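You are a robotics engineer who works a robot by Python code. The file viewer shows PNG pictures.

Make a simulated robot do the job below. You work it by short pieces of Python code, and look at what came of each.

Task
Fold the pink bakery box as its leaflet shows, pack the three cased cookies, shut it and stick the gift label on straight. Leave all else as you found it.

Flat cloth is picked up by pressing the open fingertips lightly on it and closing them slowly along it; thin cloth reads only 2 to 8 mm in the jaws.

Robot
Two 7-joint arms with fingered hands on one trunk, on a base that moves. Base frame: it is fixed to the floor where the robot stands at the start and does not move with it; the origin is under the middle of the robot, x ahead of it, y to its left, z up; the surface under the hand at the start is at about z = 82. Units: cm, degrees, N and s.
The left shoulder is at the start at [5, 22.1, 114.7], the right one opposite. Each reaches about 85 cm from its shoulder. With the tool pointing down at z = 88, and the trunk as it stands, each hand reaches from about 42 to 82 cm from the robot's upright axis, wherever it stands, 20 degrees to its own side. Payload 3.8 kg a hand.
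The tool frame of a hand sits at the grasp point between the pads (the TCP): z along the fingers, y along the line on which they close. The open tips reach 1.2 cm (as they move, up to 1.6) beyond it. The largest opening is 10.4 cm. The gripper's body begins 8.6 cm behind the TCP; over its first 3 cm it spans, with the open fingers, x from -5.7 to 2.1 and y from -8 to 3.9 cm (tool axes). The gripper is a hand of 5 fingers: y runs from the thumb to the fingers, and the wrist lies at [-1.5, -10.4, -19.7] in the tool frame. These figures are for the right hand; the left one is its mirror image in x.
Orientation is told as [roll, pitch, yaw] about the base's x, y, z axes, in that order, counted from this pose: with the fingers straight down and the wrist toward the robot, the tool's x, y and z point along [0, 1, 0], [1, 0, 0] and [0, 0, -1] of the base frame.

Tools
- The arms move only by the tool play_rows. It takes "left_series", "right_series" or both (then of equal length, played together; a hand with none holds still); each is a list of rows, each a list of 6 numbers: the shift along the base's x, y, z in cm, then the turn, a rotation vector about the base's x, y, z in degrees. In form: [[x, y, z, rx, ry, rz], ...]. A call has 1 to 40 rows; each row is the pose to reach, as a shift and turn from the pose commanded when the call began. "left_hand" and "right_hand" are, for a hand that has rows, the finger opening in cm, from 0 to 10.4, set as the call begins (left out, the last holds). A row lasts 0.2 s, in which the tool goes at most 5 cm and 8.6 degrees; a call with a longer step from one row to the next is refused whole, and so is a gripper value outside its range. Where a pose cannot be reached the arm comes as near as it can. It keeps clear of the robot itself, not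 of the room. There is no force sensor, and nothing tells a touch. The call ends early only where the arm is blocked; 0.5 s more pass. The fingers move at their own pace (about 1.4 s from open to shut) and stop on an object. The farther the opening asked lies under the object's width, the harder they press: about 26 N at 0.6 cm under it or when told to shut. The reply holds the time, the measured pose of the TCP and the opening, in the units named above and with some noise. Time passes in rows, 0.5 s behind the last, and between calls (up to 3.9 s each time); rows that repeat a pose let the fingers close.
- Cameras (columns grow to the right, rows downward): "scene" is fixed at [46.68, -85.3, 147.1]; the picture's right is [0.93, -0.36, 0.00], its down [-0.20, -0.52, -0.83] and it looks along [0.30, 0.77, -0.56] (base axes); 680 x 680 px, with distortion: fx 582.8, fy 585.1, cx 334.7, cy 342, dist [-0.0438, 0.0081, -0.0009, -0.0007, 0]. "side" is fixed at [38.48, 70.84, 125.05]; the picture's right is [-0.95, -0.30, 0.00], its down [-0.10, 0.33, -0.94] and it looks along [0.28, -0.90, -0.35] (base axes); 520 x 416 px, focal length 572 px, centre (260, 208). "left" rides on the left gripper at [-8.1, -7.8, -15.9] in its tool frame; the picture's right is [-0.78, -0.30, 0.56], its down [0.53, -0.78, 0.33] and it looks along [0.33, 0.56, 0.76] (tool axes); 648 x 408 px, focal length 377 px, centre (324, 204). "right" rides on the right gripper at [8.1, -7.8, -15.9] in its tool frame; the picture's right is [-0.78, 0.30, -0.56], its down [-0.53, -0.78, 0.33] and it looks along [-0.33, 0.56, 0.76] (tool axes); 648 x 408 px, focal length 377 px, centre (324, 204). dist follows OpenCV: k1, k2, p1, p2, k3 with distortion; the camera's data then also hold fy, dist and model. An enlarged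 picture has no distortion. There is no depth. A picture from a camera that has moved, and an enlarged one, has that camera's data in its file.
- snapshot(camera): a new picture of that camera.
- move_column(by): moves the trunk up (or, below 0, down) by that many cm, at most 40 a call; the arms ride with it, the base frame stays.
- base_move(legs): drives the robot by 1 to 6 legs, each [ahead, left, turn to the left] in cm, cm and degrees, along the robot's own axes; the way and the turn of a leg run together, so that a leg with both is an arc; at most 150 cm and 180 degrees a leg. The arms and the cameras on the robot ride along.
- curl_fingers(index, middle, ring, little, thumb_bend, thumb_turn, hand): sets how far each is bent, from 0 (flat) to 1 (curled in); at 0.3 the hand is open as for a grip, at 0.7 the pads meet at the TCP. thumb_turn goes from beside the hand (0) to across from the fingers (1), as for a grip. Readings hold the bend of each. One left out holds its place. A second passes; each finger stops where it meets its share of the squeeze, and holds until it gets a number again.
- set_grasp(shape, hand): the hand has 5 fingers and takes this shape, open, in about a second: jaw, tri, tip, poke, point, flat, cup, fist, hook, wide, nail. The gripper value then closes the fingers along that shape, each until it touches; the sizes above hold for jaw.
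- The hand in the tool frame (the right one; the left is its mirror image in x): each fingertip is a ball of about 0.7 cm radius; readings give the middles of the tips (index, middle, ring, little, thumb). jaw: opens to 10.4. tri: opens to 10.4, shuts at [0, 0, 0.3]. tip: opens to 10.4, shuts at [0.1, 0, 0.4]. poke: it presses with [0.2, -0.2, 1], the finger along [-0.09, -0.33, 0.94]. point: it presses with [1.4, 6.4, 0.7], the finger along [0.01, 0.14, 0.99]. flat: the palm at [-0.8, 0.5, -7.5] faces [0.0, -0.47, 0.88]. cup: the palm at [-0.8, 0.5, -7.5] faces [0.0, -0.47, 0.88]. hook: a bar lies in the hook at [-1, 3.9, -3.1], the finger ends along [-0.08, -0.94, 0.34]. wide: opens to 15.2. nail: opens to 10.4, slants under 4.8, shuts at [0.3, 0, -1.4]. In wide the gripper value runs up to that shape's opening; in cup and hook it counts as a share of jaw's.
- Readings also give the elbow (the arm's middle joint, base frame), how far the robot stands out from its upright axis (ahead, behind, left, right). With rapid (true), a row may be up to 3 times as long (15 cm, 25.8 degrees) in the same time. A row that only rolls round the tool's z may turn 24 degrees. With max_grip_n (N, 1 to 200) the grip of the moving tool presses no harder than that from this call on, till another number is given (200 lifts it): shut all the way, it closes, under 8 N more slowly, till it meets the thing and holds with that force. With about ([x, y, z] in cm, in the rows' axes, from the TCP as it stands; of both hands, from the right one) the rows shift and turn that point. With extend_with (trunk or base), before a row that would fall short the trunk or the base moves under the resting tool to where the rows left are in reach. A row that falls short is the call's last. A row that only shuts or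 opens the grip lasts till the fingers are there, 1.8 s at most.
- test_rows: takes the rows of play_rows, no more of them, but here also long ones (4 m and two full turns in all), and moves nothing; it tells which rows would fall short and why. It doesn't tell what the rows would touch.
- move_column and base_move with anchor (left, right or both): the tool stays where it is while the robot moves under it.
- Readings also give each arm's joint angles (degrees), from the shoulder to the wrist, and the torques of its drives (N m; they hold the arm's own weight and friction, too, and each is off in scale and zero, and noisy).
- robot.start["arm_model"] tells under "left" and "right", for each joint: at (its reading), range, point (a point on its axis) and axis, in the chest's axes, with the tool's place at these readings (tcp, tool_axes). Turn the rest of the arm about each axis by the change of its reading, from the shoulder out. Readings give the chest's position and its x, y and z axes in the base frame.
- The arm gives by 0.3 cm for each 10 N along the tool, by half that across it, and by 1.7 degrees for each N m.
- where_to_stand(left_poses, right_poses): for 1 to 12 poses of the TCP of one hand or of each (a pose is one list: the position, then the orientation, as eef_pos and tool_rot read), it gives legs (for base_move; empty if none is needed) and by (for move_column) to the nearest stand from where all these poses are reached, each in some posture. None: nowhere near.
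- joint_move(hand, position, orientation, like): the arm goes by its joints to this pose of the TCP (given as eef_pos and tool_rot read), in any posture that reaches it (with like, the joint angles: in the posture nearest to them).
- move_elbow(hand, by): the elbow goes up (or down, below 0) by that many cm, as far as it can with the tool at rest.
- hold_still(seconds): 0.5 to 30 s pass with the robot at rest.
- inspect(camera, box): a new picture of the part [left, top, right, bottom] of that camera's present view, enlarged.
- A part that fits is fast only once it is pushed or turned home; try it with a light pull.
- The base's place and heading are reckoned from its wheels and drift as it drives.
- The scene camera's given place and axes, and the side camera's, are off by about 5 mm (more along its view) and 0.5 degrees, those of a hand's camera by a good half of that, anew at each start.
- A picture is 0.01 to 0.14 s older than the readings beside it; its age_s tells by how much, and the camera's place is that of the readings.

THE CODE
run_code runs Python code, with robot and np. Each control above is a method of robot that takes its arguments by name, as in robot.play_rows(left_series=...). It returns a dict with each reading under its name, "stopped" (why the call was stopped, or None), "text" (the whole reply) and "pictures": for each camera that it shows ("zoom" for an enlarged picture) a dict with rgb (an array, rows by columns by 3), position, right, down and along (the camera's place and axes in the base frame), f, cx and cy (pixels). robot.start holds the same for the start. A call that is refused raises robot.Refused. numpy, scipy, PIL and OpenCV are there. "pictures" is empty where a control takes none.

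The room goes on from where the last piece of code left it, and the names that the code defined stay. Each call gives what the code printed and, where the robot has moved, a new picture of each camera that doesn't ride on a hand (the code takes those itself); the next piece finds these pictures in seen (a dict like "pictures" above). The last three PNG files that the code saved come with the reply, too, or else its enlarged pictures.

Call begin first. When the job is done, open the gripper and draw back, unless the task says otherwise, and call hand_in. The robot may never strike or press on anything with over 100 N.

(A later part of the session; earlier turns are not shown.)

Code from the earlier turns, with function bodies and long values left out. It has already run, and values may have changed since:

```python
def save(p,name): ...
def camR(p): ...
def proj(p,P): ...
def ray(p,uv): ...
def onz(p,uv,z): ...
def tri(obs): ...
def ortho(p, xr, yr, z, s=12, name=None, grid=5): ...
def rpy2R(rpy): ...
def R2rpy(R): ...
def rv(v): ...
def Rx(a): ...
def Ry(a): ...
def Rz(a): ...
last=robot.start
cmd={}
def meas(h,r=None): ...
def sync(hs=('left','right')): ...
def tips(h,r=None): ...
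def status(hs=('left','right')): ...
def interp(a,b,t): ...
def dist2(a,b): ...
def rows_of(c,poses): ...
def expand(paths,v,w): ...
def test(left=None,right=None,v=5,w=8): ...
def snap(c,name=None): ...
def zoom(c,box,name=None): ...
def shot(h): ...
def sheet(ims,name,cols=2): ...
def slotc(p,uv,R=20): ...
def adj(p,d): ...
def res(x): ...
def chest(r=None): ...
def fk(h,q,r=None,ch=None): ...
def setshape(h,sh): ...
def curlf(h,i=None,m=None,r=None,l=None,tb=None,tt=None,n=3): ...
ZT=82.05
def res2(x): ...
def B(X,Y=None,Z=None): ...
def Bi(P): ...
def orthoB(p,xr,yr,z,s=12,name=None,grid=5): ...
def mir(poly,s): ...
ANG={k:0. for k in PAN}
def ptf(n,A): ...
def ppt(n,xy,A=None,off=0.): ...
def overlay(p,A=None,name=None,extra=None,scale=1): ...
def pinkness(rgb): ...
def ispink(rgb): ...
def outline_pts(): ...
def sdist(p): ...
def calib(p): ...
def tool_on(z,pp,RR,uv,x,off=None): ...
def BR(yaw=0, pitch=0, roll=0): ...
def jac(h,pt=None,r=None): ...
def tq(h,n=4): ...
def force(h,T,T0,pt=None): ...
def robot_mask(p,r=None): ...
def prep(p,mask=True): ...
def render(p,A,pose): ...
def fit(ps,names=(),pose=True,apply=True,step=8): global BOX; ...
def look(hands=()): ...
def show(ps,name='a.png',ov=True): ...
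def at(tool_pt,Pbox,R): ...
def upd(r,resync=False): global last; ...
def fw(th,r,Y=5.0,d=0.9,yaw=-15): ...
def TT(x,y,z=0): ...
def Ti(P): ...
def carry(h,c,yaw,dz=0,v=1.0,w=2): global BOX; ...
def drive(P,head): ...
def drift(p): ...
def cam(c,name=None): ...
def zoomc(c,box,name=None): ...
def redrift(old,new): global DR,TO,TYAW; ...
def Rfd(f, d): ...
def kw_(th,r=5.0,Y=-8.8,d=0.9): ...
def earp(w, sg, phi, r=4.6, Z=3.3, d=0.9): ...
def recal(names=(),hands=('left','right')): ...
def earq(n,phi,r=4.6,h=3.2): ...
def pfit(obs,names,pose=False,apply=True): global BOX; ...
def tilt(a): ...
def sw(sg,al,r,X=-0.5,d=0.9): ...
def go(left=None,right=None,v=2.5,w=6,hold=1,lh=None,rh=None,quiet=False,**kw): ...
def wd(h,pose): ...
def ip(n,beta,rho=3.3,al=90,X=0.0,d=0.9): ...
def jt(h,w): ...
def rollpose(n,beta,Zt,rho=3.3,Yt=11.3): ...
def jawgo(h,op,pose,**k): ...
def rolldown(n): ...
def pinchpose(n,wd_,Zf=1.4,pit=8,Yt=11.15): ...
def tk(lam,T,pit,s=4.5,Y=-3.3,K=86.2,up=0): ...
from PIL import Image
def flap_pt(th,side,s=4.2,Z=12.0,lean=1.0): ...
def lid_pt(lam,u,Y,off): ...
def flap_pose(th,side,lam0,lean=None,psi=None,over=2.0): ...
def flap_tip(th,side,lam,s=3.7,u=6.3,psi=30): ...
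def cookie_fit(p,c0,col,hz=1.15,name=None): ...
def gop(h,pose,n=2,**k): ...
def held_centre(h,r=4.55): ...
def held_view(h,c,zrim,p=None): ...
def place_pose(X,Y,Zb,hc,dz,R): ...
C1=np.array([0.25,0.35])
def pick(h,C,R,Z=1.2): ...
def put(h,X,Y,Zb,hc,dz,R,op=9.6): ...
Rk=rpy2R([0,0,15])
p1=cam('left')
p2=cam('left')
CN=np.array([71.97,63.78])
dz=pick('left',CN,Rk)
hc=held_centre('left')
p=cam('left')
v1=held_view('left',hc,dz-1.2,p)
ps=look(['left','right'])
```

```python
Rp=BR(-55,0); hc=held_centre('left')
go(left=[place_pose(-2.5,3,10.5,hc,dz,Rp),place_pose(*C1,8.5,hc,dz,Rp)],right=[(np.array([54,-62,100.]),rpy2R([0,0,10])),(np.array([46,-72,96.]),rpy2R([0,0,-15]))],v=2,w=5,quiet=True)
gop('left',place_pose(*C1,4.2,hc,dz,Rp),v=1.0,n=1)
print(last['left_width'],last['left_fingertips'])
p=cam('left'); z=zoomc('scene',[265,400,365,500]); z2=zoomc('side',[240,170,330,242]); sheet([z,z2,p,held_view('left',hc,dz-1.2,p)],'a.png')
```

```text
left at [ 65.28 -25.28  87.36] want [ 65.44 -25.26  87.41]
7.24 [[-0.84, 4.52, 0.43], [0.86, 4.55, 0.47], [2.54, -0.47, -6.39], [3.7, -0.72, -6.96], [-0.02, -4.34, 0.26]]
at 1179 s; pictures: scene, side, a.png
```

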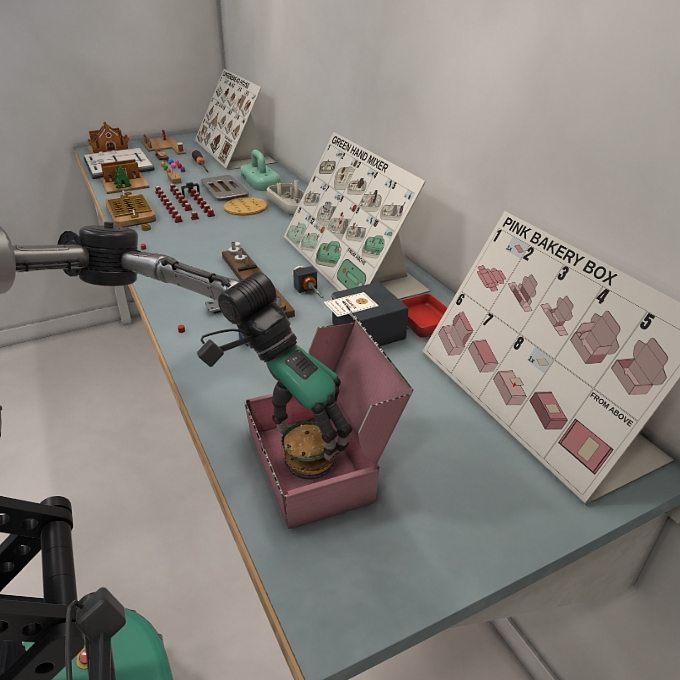

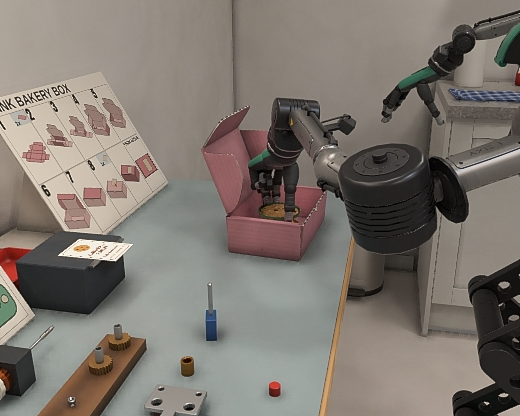

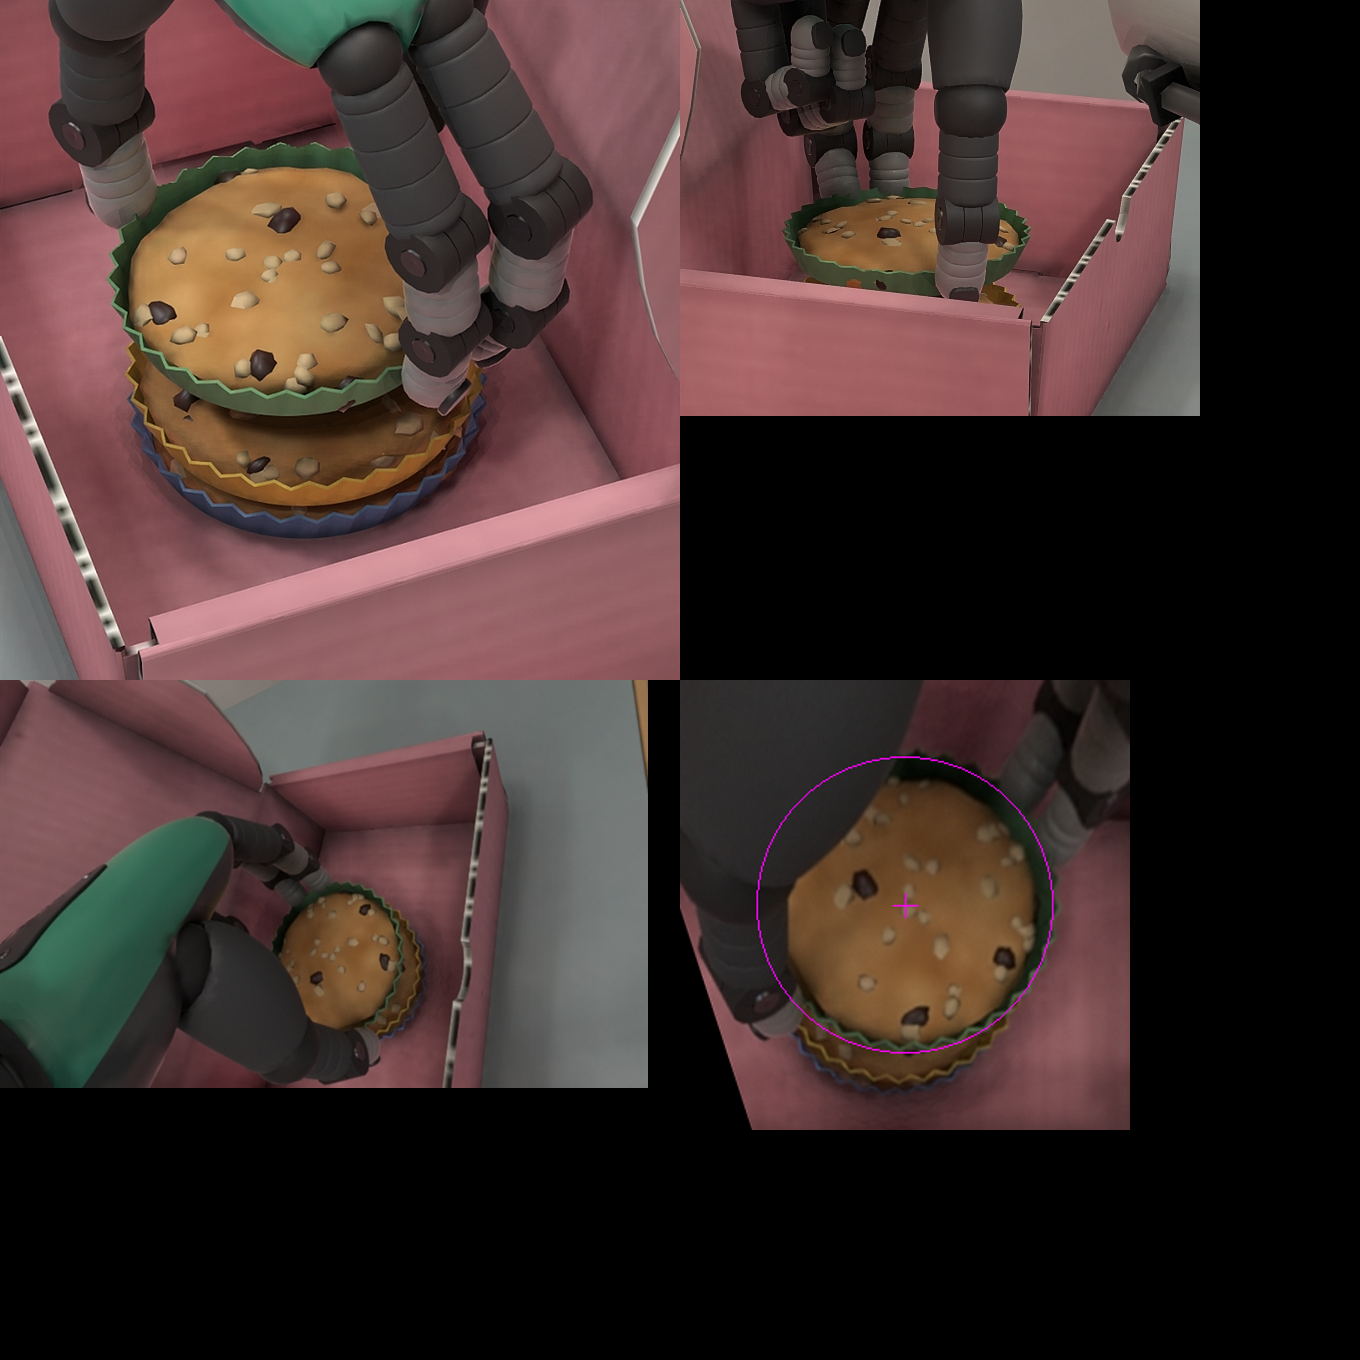

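```python
z0=put('left',C1[0]+0.1,C1[1]-0.1,2.72,hc,dz,Rp,op=9.2)
go(left=(B(-7,13,16),BR(-40,0)),v=2,max_grip_n=200)
ps=look(['left']); z=zoomc('scene',[265,400,365,500]); z2=zoomc('side',[190,95,340,265])
sheet([z0,z,overlay(ps[0]),z2],'a.png')
```

```text
put err [ 0.07 -0.03 -0.03] 7.24
9.03 [[ 2.53 -4.68  3.43]
 [ 4.03 -3.68  3.53]
 [-2.96  4.61  3.49]]
left pos [ 58.25 -12.6   98.14] rpy [ -0.1  -0.2 -39.4] err [0.   0.08 0.09] [-0.2 -0.1 -0.2] w 9.03 q [ 83.  57. -64. 126.  75. -71.  26.]
at 1188 s; pictures: scene, side, a.png
```

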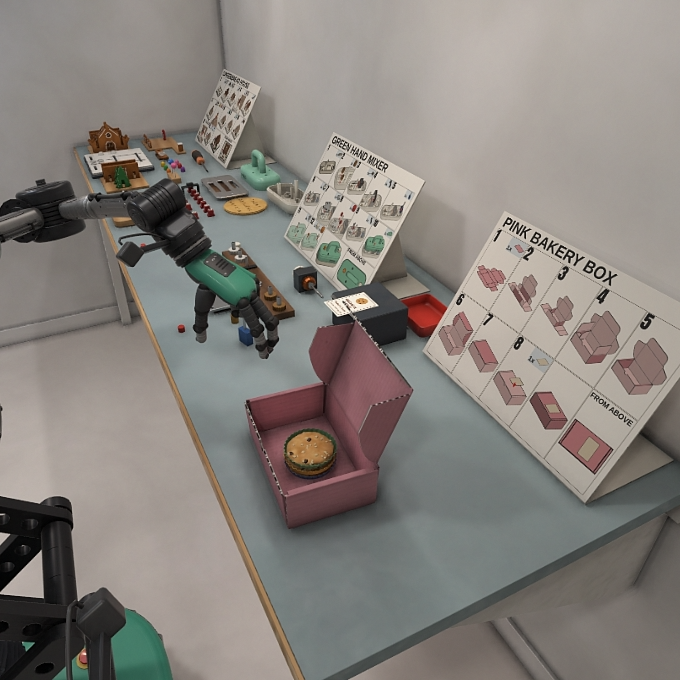

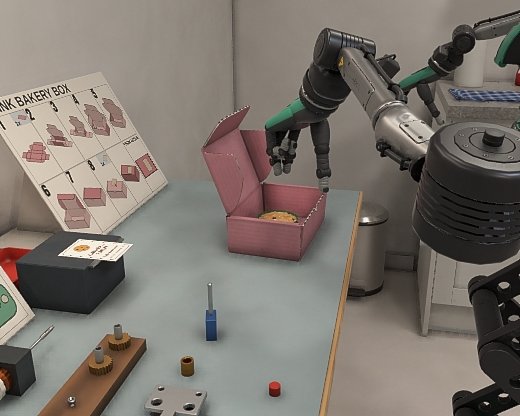

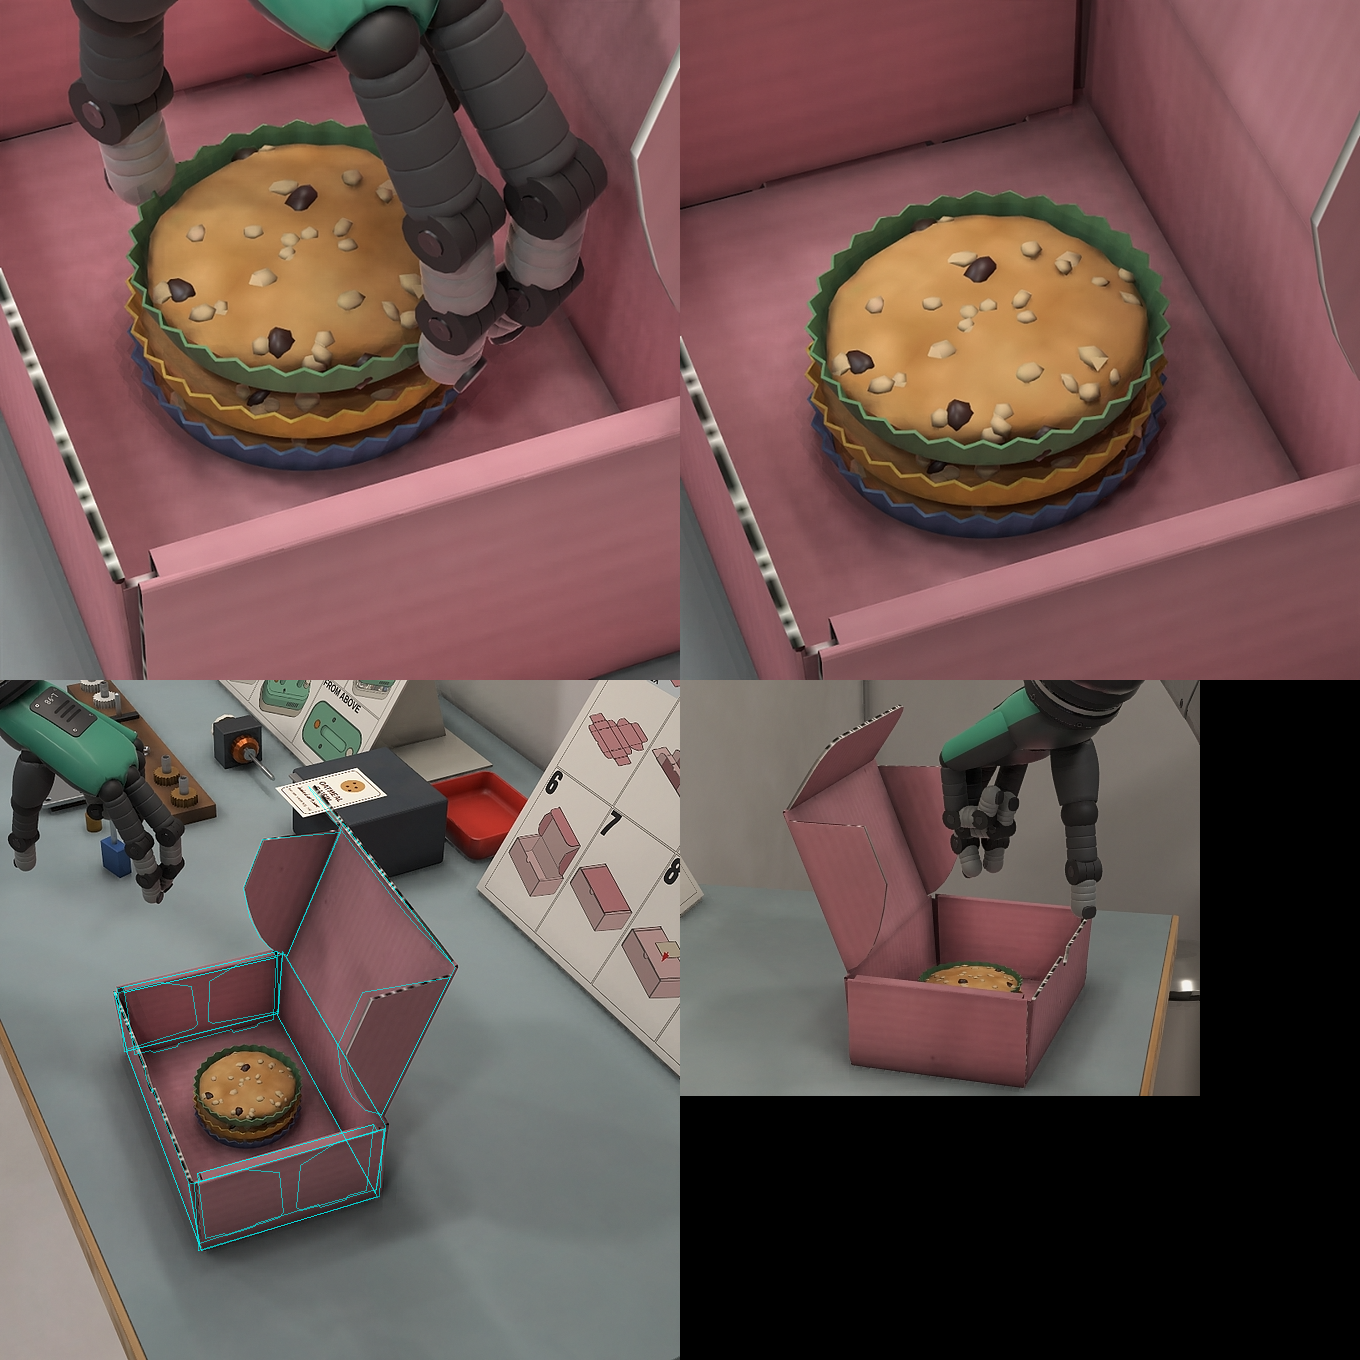

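```python
go(left=(B(-5,17.4,15),BR(0,0)),right=[(np.array([54,-60,100.]),rpy2R([0,0,0])),(B(-5,-17.4,15),BR(0,0))],v=2.5,w=6,hold=3,max_grip_n=200)
ANG.update(WR=80,WL=83)
pl=prep(cam('left')); pr=prep(cam('right'))
fit([pl,pr],['lid','T','WL','WR'])
zl=zoomc('left',[324,0,648,204]); zr=zoomc('right',[0,0,324,204])
sheet([overlay(pl),overlay(pr),zl,zr,overlay(zl),overlay(zr)],'a.png')
```

```text
left pos [60.09 -8.17 97.  ] rpy [-0.2  0.   0.7] err [-0.09  0.08 -0.05] [-0.2 -0.  -0.1] w 9.03 q [ 84.  55. -68. 129.  56. -88.  66.]
right pos [ 60.79 -43.03  97.1 ] rpy [-0.1 -0.2  0.6] err [0.11 0.02 0.05] [-0.1 -0.2 -0.2] w 12.21 q [ 55.  64. -36. 133.  54. -92.  55.]
pose [ 65.31 -25.56  -0.94] {'lid': np.float64(-17.5), 'T': np.float64(55.0), 'WL': np.float64(83.8), 'WR': np.float64(91.6)}
at 1192 s; pictures: scene, side, a.png
```

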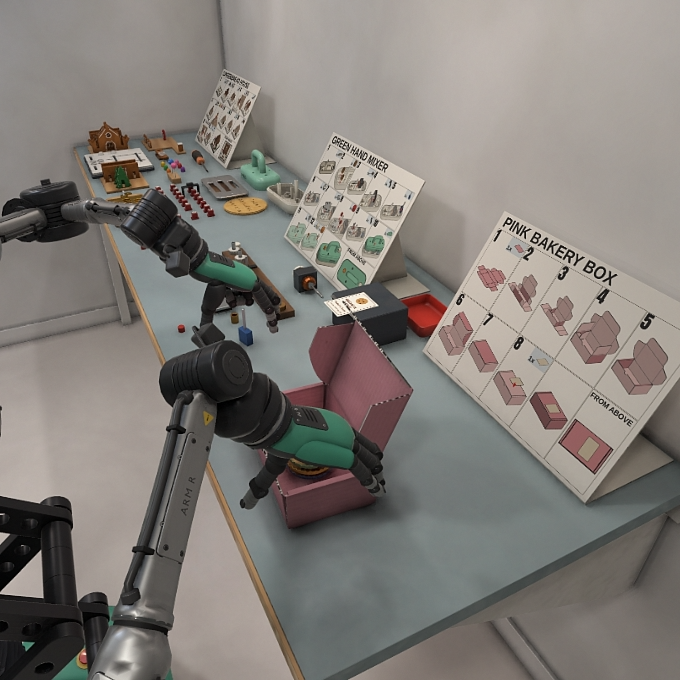

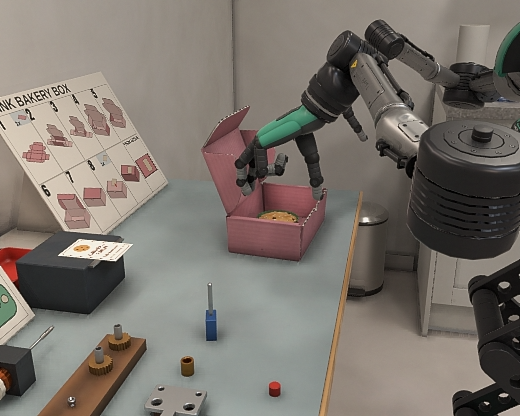

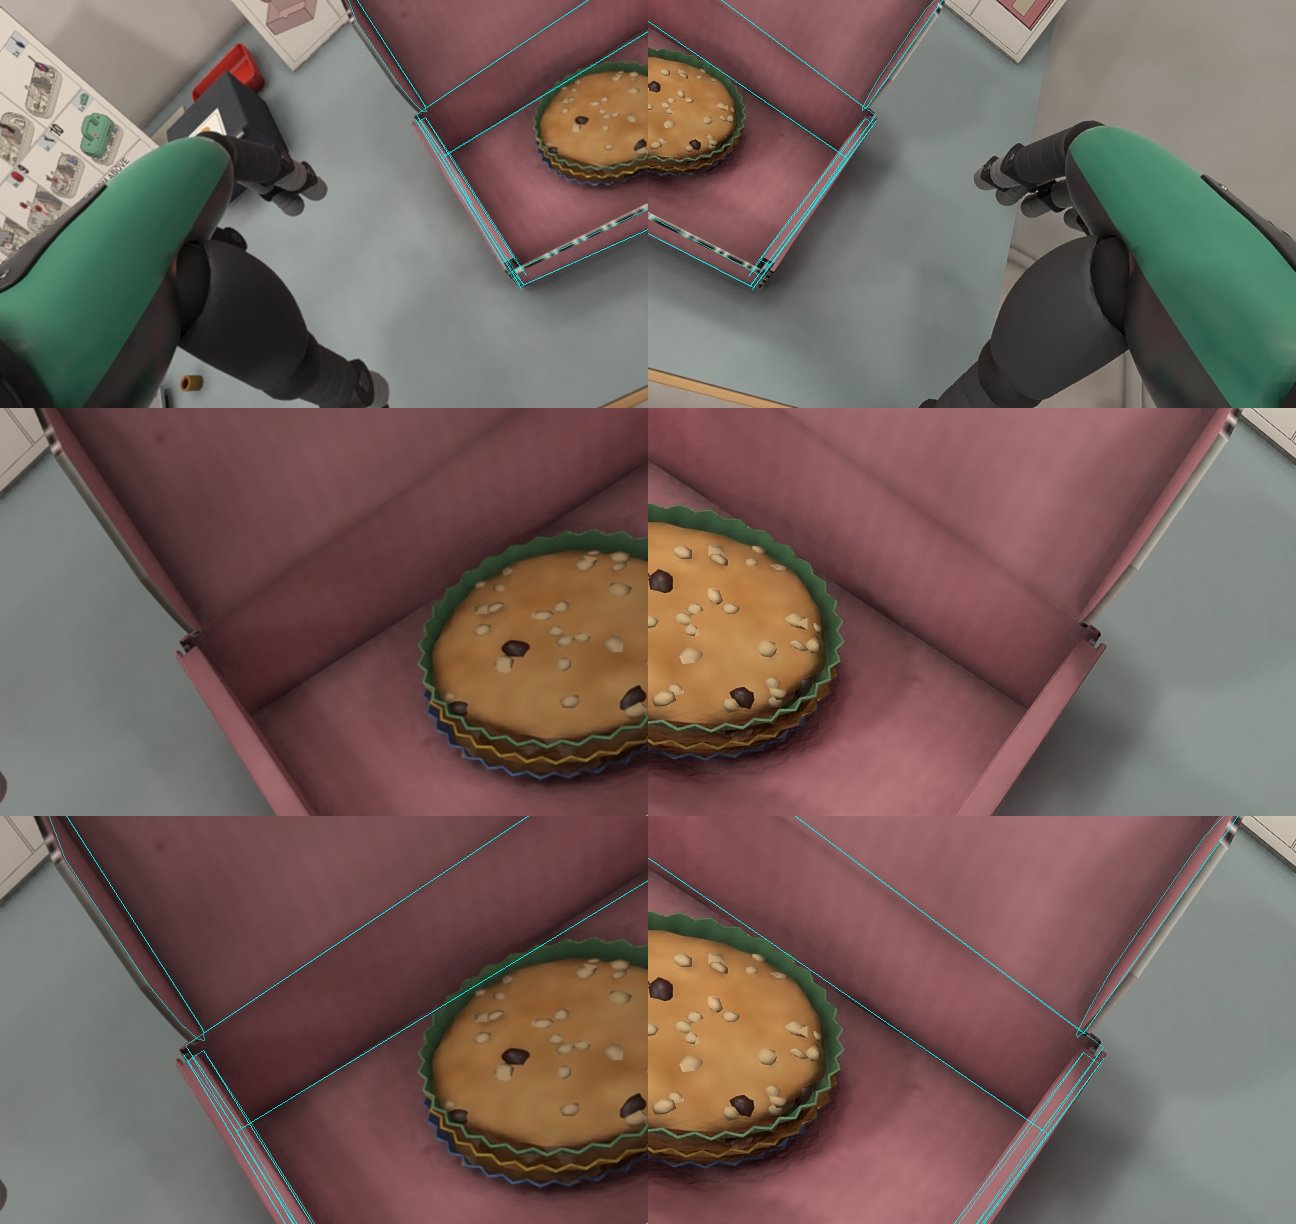

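```python
BOX=[np.array([65.4,-25.58,82.05]),0.5]
def bz(p,uv,Z): return Bi(onz(p,np.array(uv,float),ZT+Z)).round(2)
print('camY',Bi(zl['position']),Bi(zr['position']))
print('L wall in',bz(zl,[[199,235],[313,407]],6.9),'out',bz(zl,[[176,246],[276,407]],6.9))
print('R wall in',bz(zr,[[440,234],[312,407]],6.9),'out',bz(zr,[[459,239],[345,407]],6.9))
A=dict(ANG); A['lid']=-18
for u in (9.8,5.5):
    P=ppt('WL',[13+u,14.95],A)[0]; print(u,P.round(2))
Z1=ppt('WL',[22.8,14.95],A)[0][2]; Z2=ppt('WL',[18.5,14.95],A)[0][2]
print('L flap',bz(zl,[[52,45]],Z1),bz(zl,[[143,171]],Z2))
print('R flap',bz(zr,[[585,26]],Z1),bz(zr,[[492,161]],Z2))
print('L front corner',bz(pl,[[513,272]],6.8),bz(pl,[[647,209]],6.8),'R',bz(pr,[[114,273]],6.8),bz(pr,[[0,217]],6.8))
orthoB(pl,(-10,10),(-2,14),6.85,s=35,name='a.png',grid=2); orthoB(pr,(-10,10),(-14,2),6.85,s=35,name='b.png',grid=2)
sheet([Image.open('a.png'),Image.open('b.png')],'a.png')
```

```text
camY [-12.575   9.631  30.735] [-12.161  -9.744  30.174]
L wall in [[ 6.34  9.6   6.9 ]
 [-2.06  9.64  6.9 ]] out [[ 6.54 10.52  6.9 ]
 [-1.41 10.59  6.9 ]]
R wall in [[ 5.93 -9.78  6.9 ]
 [-2.4  -9.62  6.9 ]] out [[  6.26 -10.42   6.9 ]
 [ -1.84 -10.41   6.9 ]]
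9.8 [ 5.23  9.82 18.01]
5.5 [ 3.62  9.82 14.02]
L flap [[ 5.63 10.02 18.01]] [[ 3.83  9.91 14.02]]
R flap [[ 5.38 -9.74 18.01]] [[ 3.56 -9.78 14.02]]
L front corner [[-6.69 10.24  6.8 ]] [[-6.82  3.08  6.8 ]] R [[-7.06 -9.92  6.8 ]] [[-7.1  -4.07  6.8 ]]
at 1192 s; pictures: b.png, a.png
```

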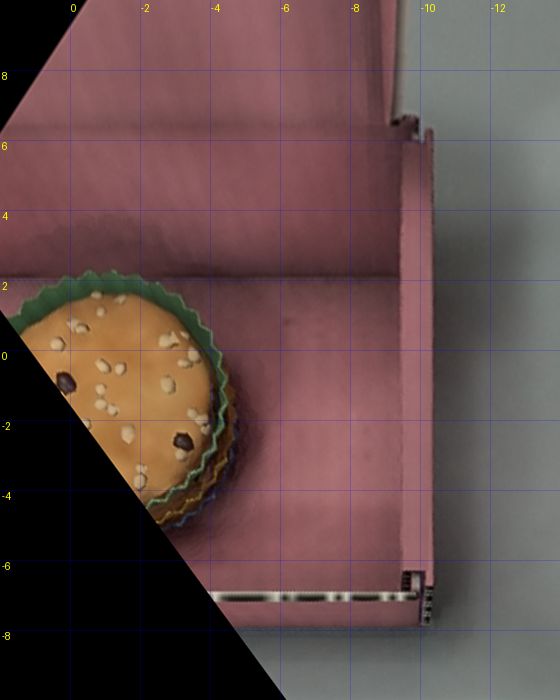

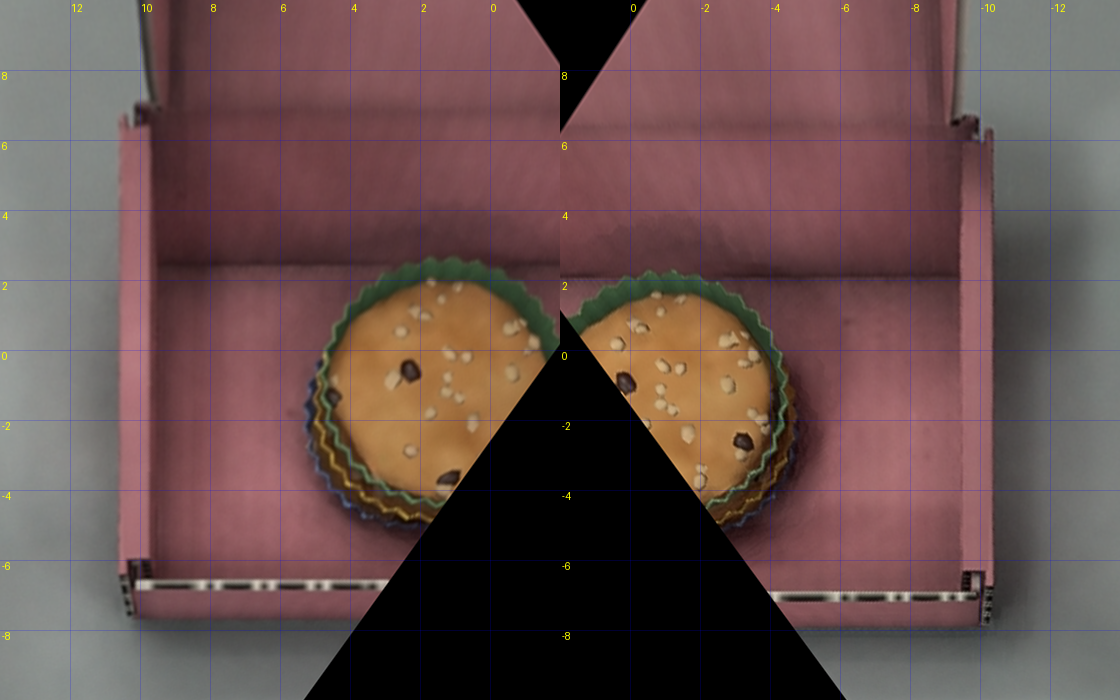

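```python
BOX=[np.array([65.38,-25.52,82.05]),0.5]
ANG.update(WL=85,WR=85,lid=-18,T=57)
MT=np.array([-1.1,5.81,0.42])
def tuck_push(lam,T=60,s=2.6,Y=0,pit=0):
    A=dict(ANG); A.update(lid=lam,T=T)
    return at(MT,ppt('T',[25.45+s,Y],A,off=-0.9)[0],BR(0,pit))
for l in (-28,-18,0,20,40,60,74): print(l,Bi(tuck_push(l)[0]).round(1),wd('right',tuck_push(l)))
go(left=(B(-4,25,13),BR(-40,0)),right=(B(-4,-12,27),BR(0,0)),v=2.5,w=6,quiet=True)
curlf('right',.3,.3,.3,.3,0,1)
go(right=[at(MT,[8,0,27],BR(0,0)),at(MT,[13.5,0,25.5],BR(0,0)),tuck_push(-27)],v=2,quiet=True)
go(right=[tuck_push(l) for l in range(-22,23,4)],v=0.8,hold=2)
ANG.update(lid=22,T=60)
ps=look(['left','right']); fit(ps,['lid','T'],pose=True,apply=False); show(ps,'a.png')
```

```text
-28 [ 7.2  1.1 20.5] 47.0
-18 [ 4.8  1.1 21.4] 45.1
0 [ 0.3  1.1 21.8] 41.3
20 [-4.7  1.1 20.7] 36.9
40 [-9.   1.1 17.9] 32.8
60 [-12.    1.1  13.8] 29.9
74 [-13.2   1.1  10.5] 28.8
right [0.3, 0.3, 0.3, 0.32, 0.0, 1.0] [[0.66, 5.89, 0.31], [-1.05, 5.88, 0.37], [-2.66, 5.92, -0.01], [-4.39, 5.51, -1.78], [0.22, -7.78, -0.68]]
right pos [ 60.29 -24.47 102.56] rpy [-0.2 -0.3  0.7] err [ 0.08 -0.    0.05] [-0.2 -0.3  0.2] w 12.14 q [  96.   32.  -71.  120.   58. -103.   80.]
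pose [ 64.72 -25.28  -0.47] {'lid': np.float64(16.0), 'T': np.float64(67.9)}
at 1205 s; pictures: scene, side, a.png
```

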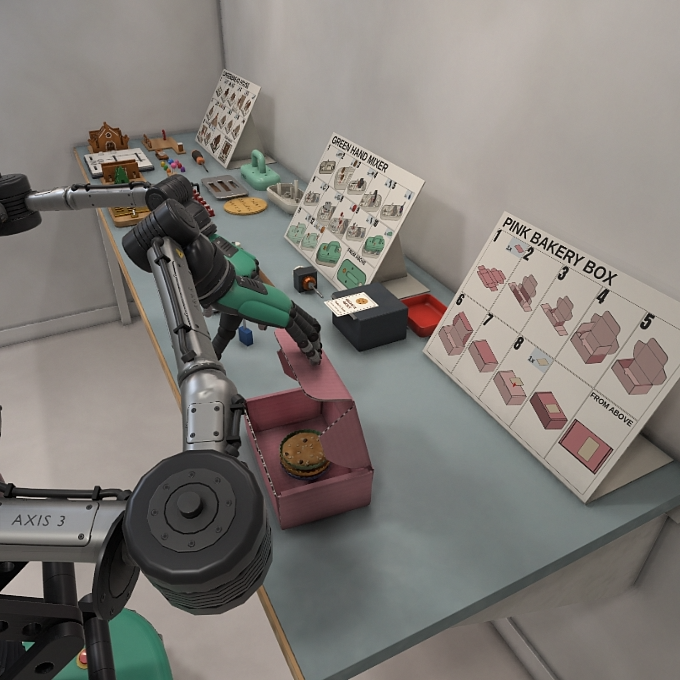

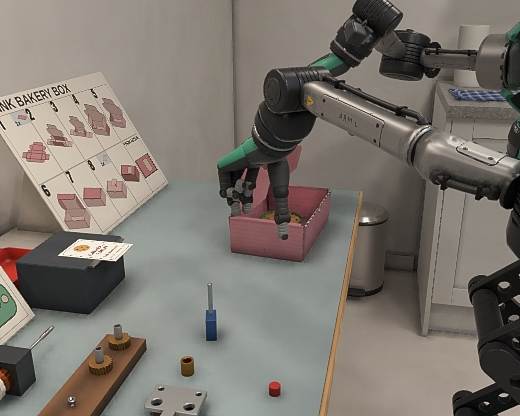

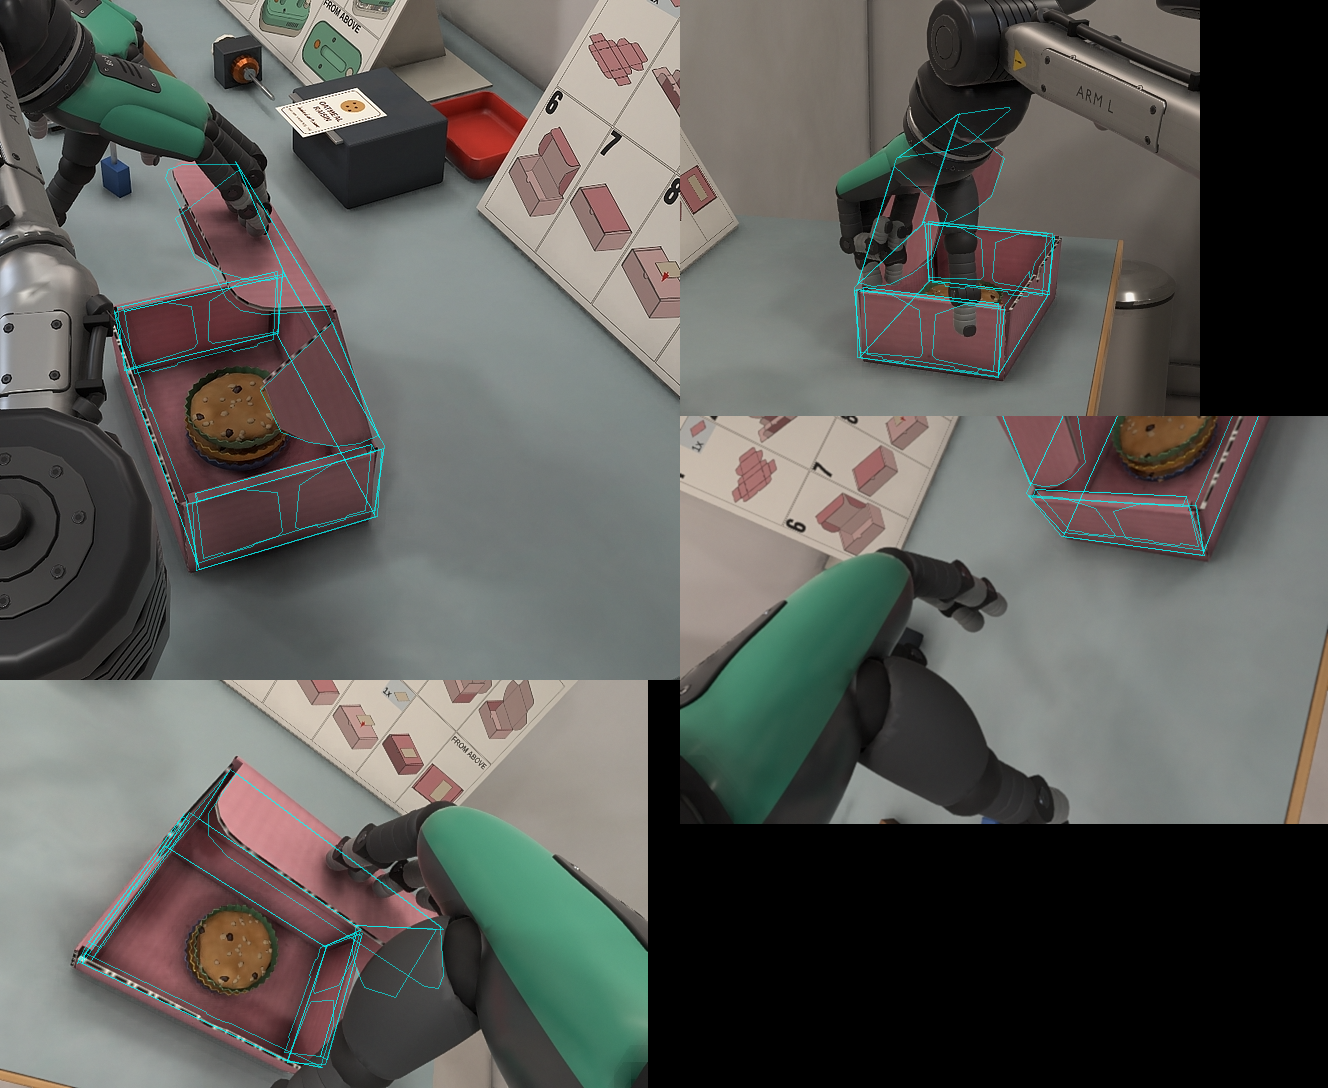

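```python
fit(ps,['lid','T'],pose=True,apply=True)
go(right=[tuck_push(l,T=65) for l in range(20,53,4)],v=0.7,hold=2)
ANG.update(lid=52,T=66)
ps=look(['left','right']); fit(ps,['lid','T'],pose=True,apply=True); show(ps,'a.png')
z=zoomc('scene',[260,370,400,530]); zl=zoomc('left',[324,0,648,204]); sheet([z,zl],'b.png')
```

```text
pose [ 64.72 -25.28  -0.47] {'lid': np.float64(16.0), 'T': np.float64(67.9)}
right pos [ 53.8  -24.25  97.37] rpy [ 0.1 -0.2 -0.4] err [ 0.02 -0.16 -0.02] [ 0.1 -0.2  0.1] w 12.2 q [  98.   34.  -81.  132.   58. -103.   96.]
pose [ 65.45 -25.75   0.23] {'lid': np.float64(50.6), 'T': np.float64(66.9)}
at 1209 s; pictures: scene, side, a.png, b.png
```

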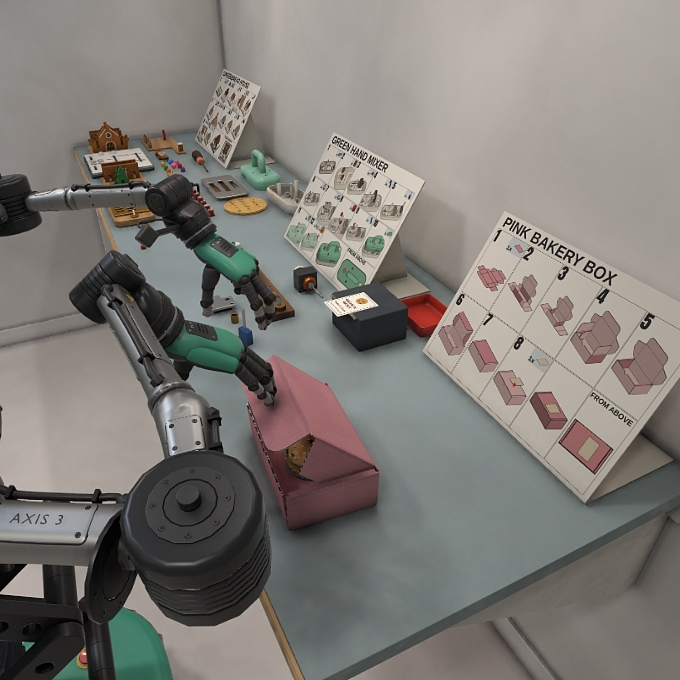

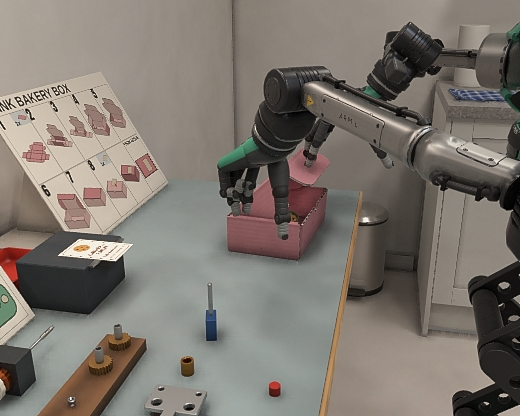

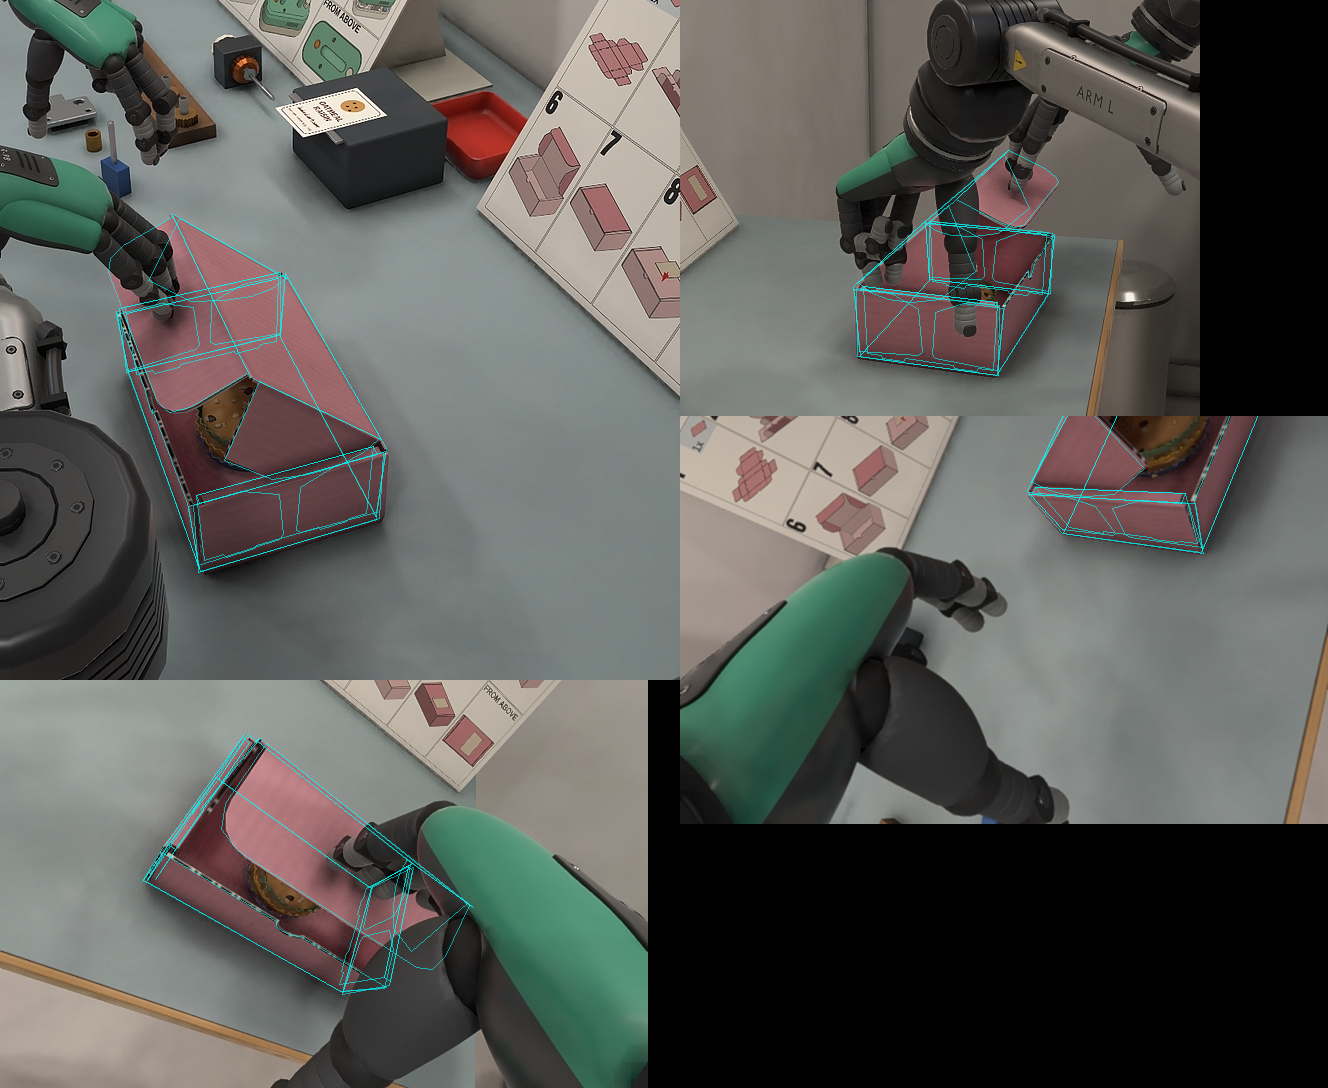

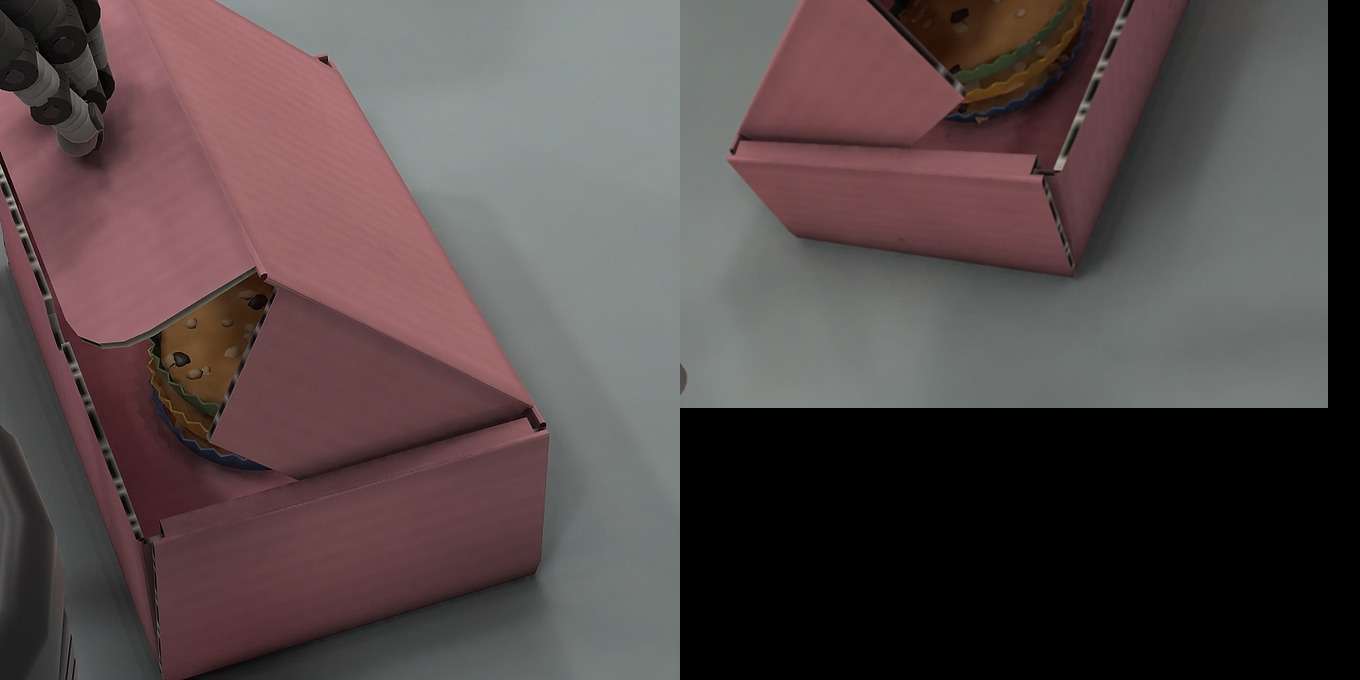

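```python
go(right=[tuck_push(l,T=67,s=2.3) for l in range(56,73,4)],v=0.6,hold=2)
ANG.update(lid=71,T=67)
ps=look(['left','right']); fit(ps,['lid','T'],pose=True,apply=True); show(ps,'a.png')
p=cmd['right']
go(right=[(p[0]+[0.3,0,3],p[1]),(p[0]+[2,0,8],p[1])],v=0.8,hold=3)
ANG.update(lid=55,T=60)
ps=look(['left','right']); fit(ps,['lid','T'],pose=True,apply=True); show(ps,'b.png')
```

```text
right pos [ 52.73 -24.71  92.69] rpy [0.  0.  0.1] err [ 0.04 -0.   -0.23] [ 0.   0.  -0.1] w 11.74 q [  93.   36.  -87.  135.   50. -100.   98.]
pose [ 68.   -26.6    2.93] {'lid': np.float64(32.1), 'T': np.float64(56.2)}
right pos [ 54.7  -24.74 100.88] rpy [0.  0.  0.1] err [ 0.01 -0.03 -0.04] [ 0.   0.  -0.1] w 11.74 q [ 101.   35.  -77.  130.   62. -103.   92.]
pose [ 67.88 -26.57   2.19] {'lid': np.float64(32.4), 'T': np.float64(71.7)}
at 1215 s; pictures: scene, side, a.png, b.png
```

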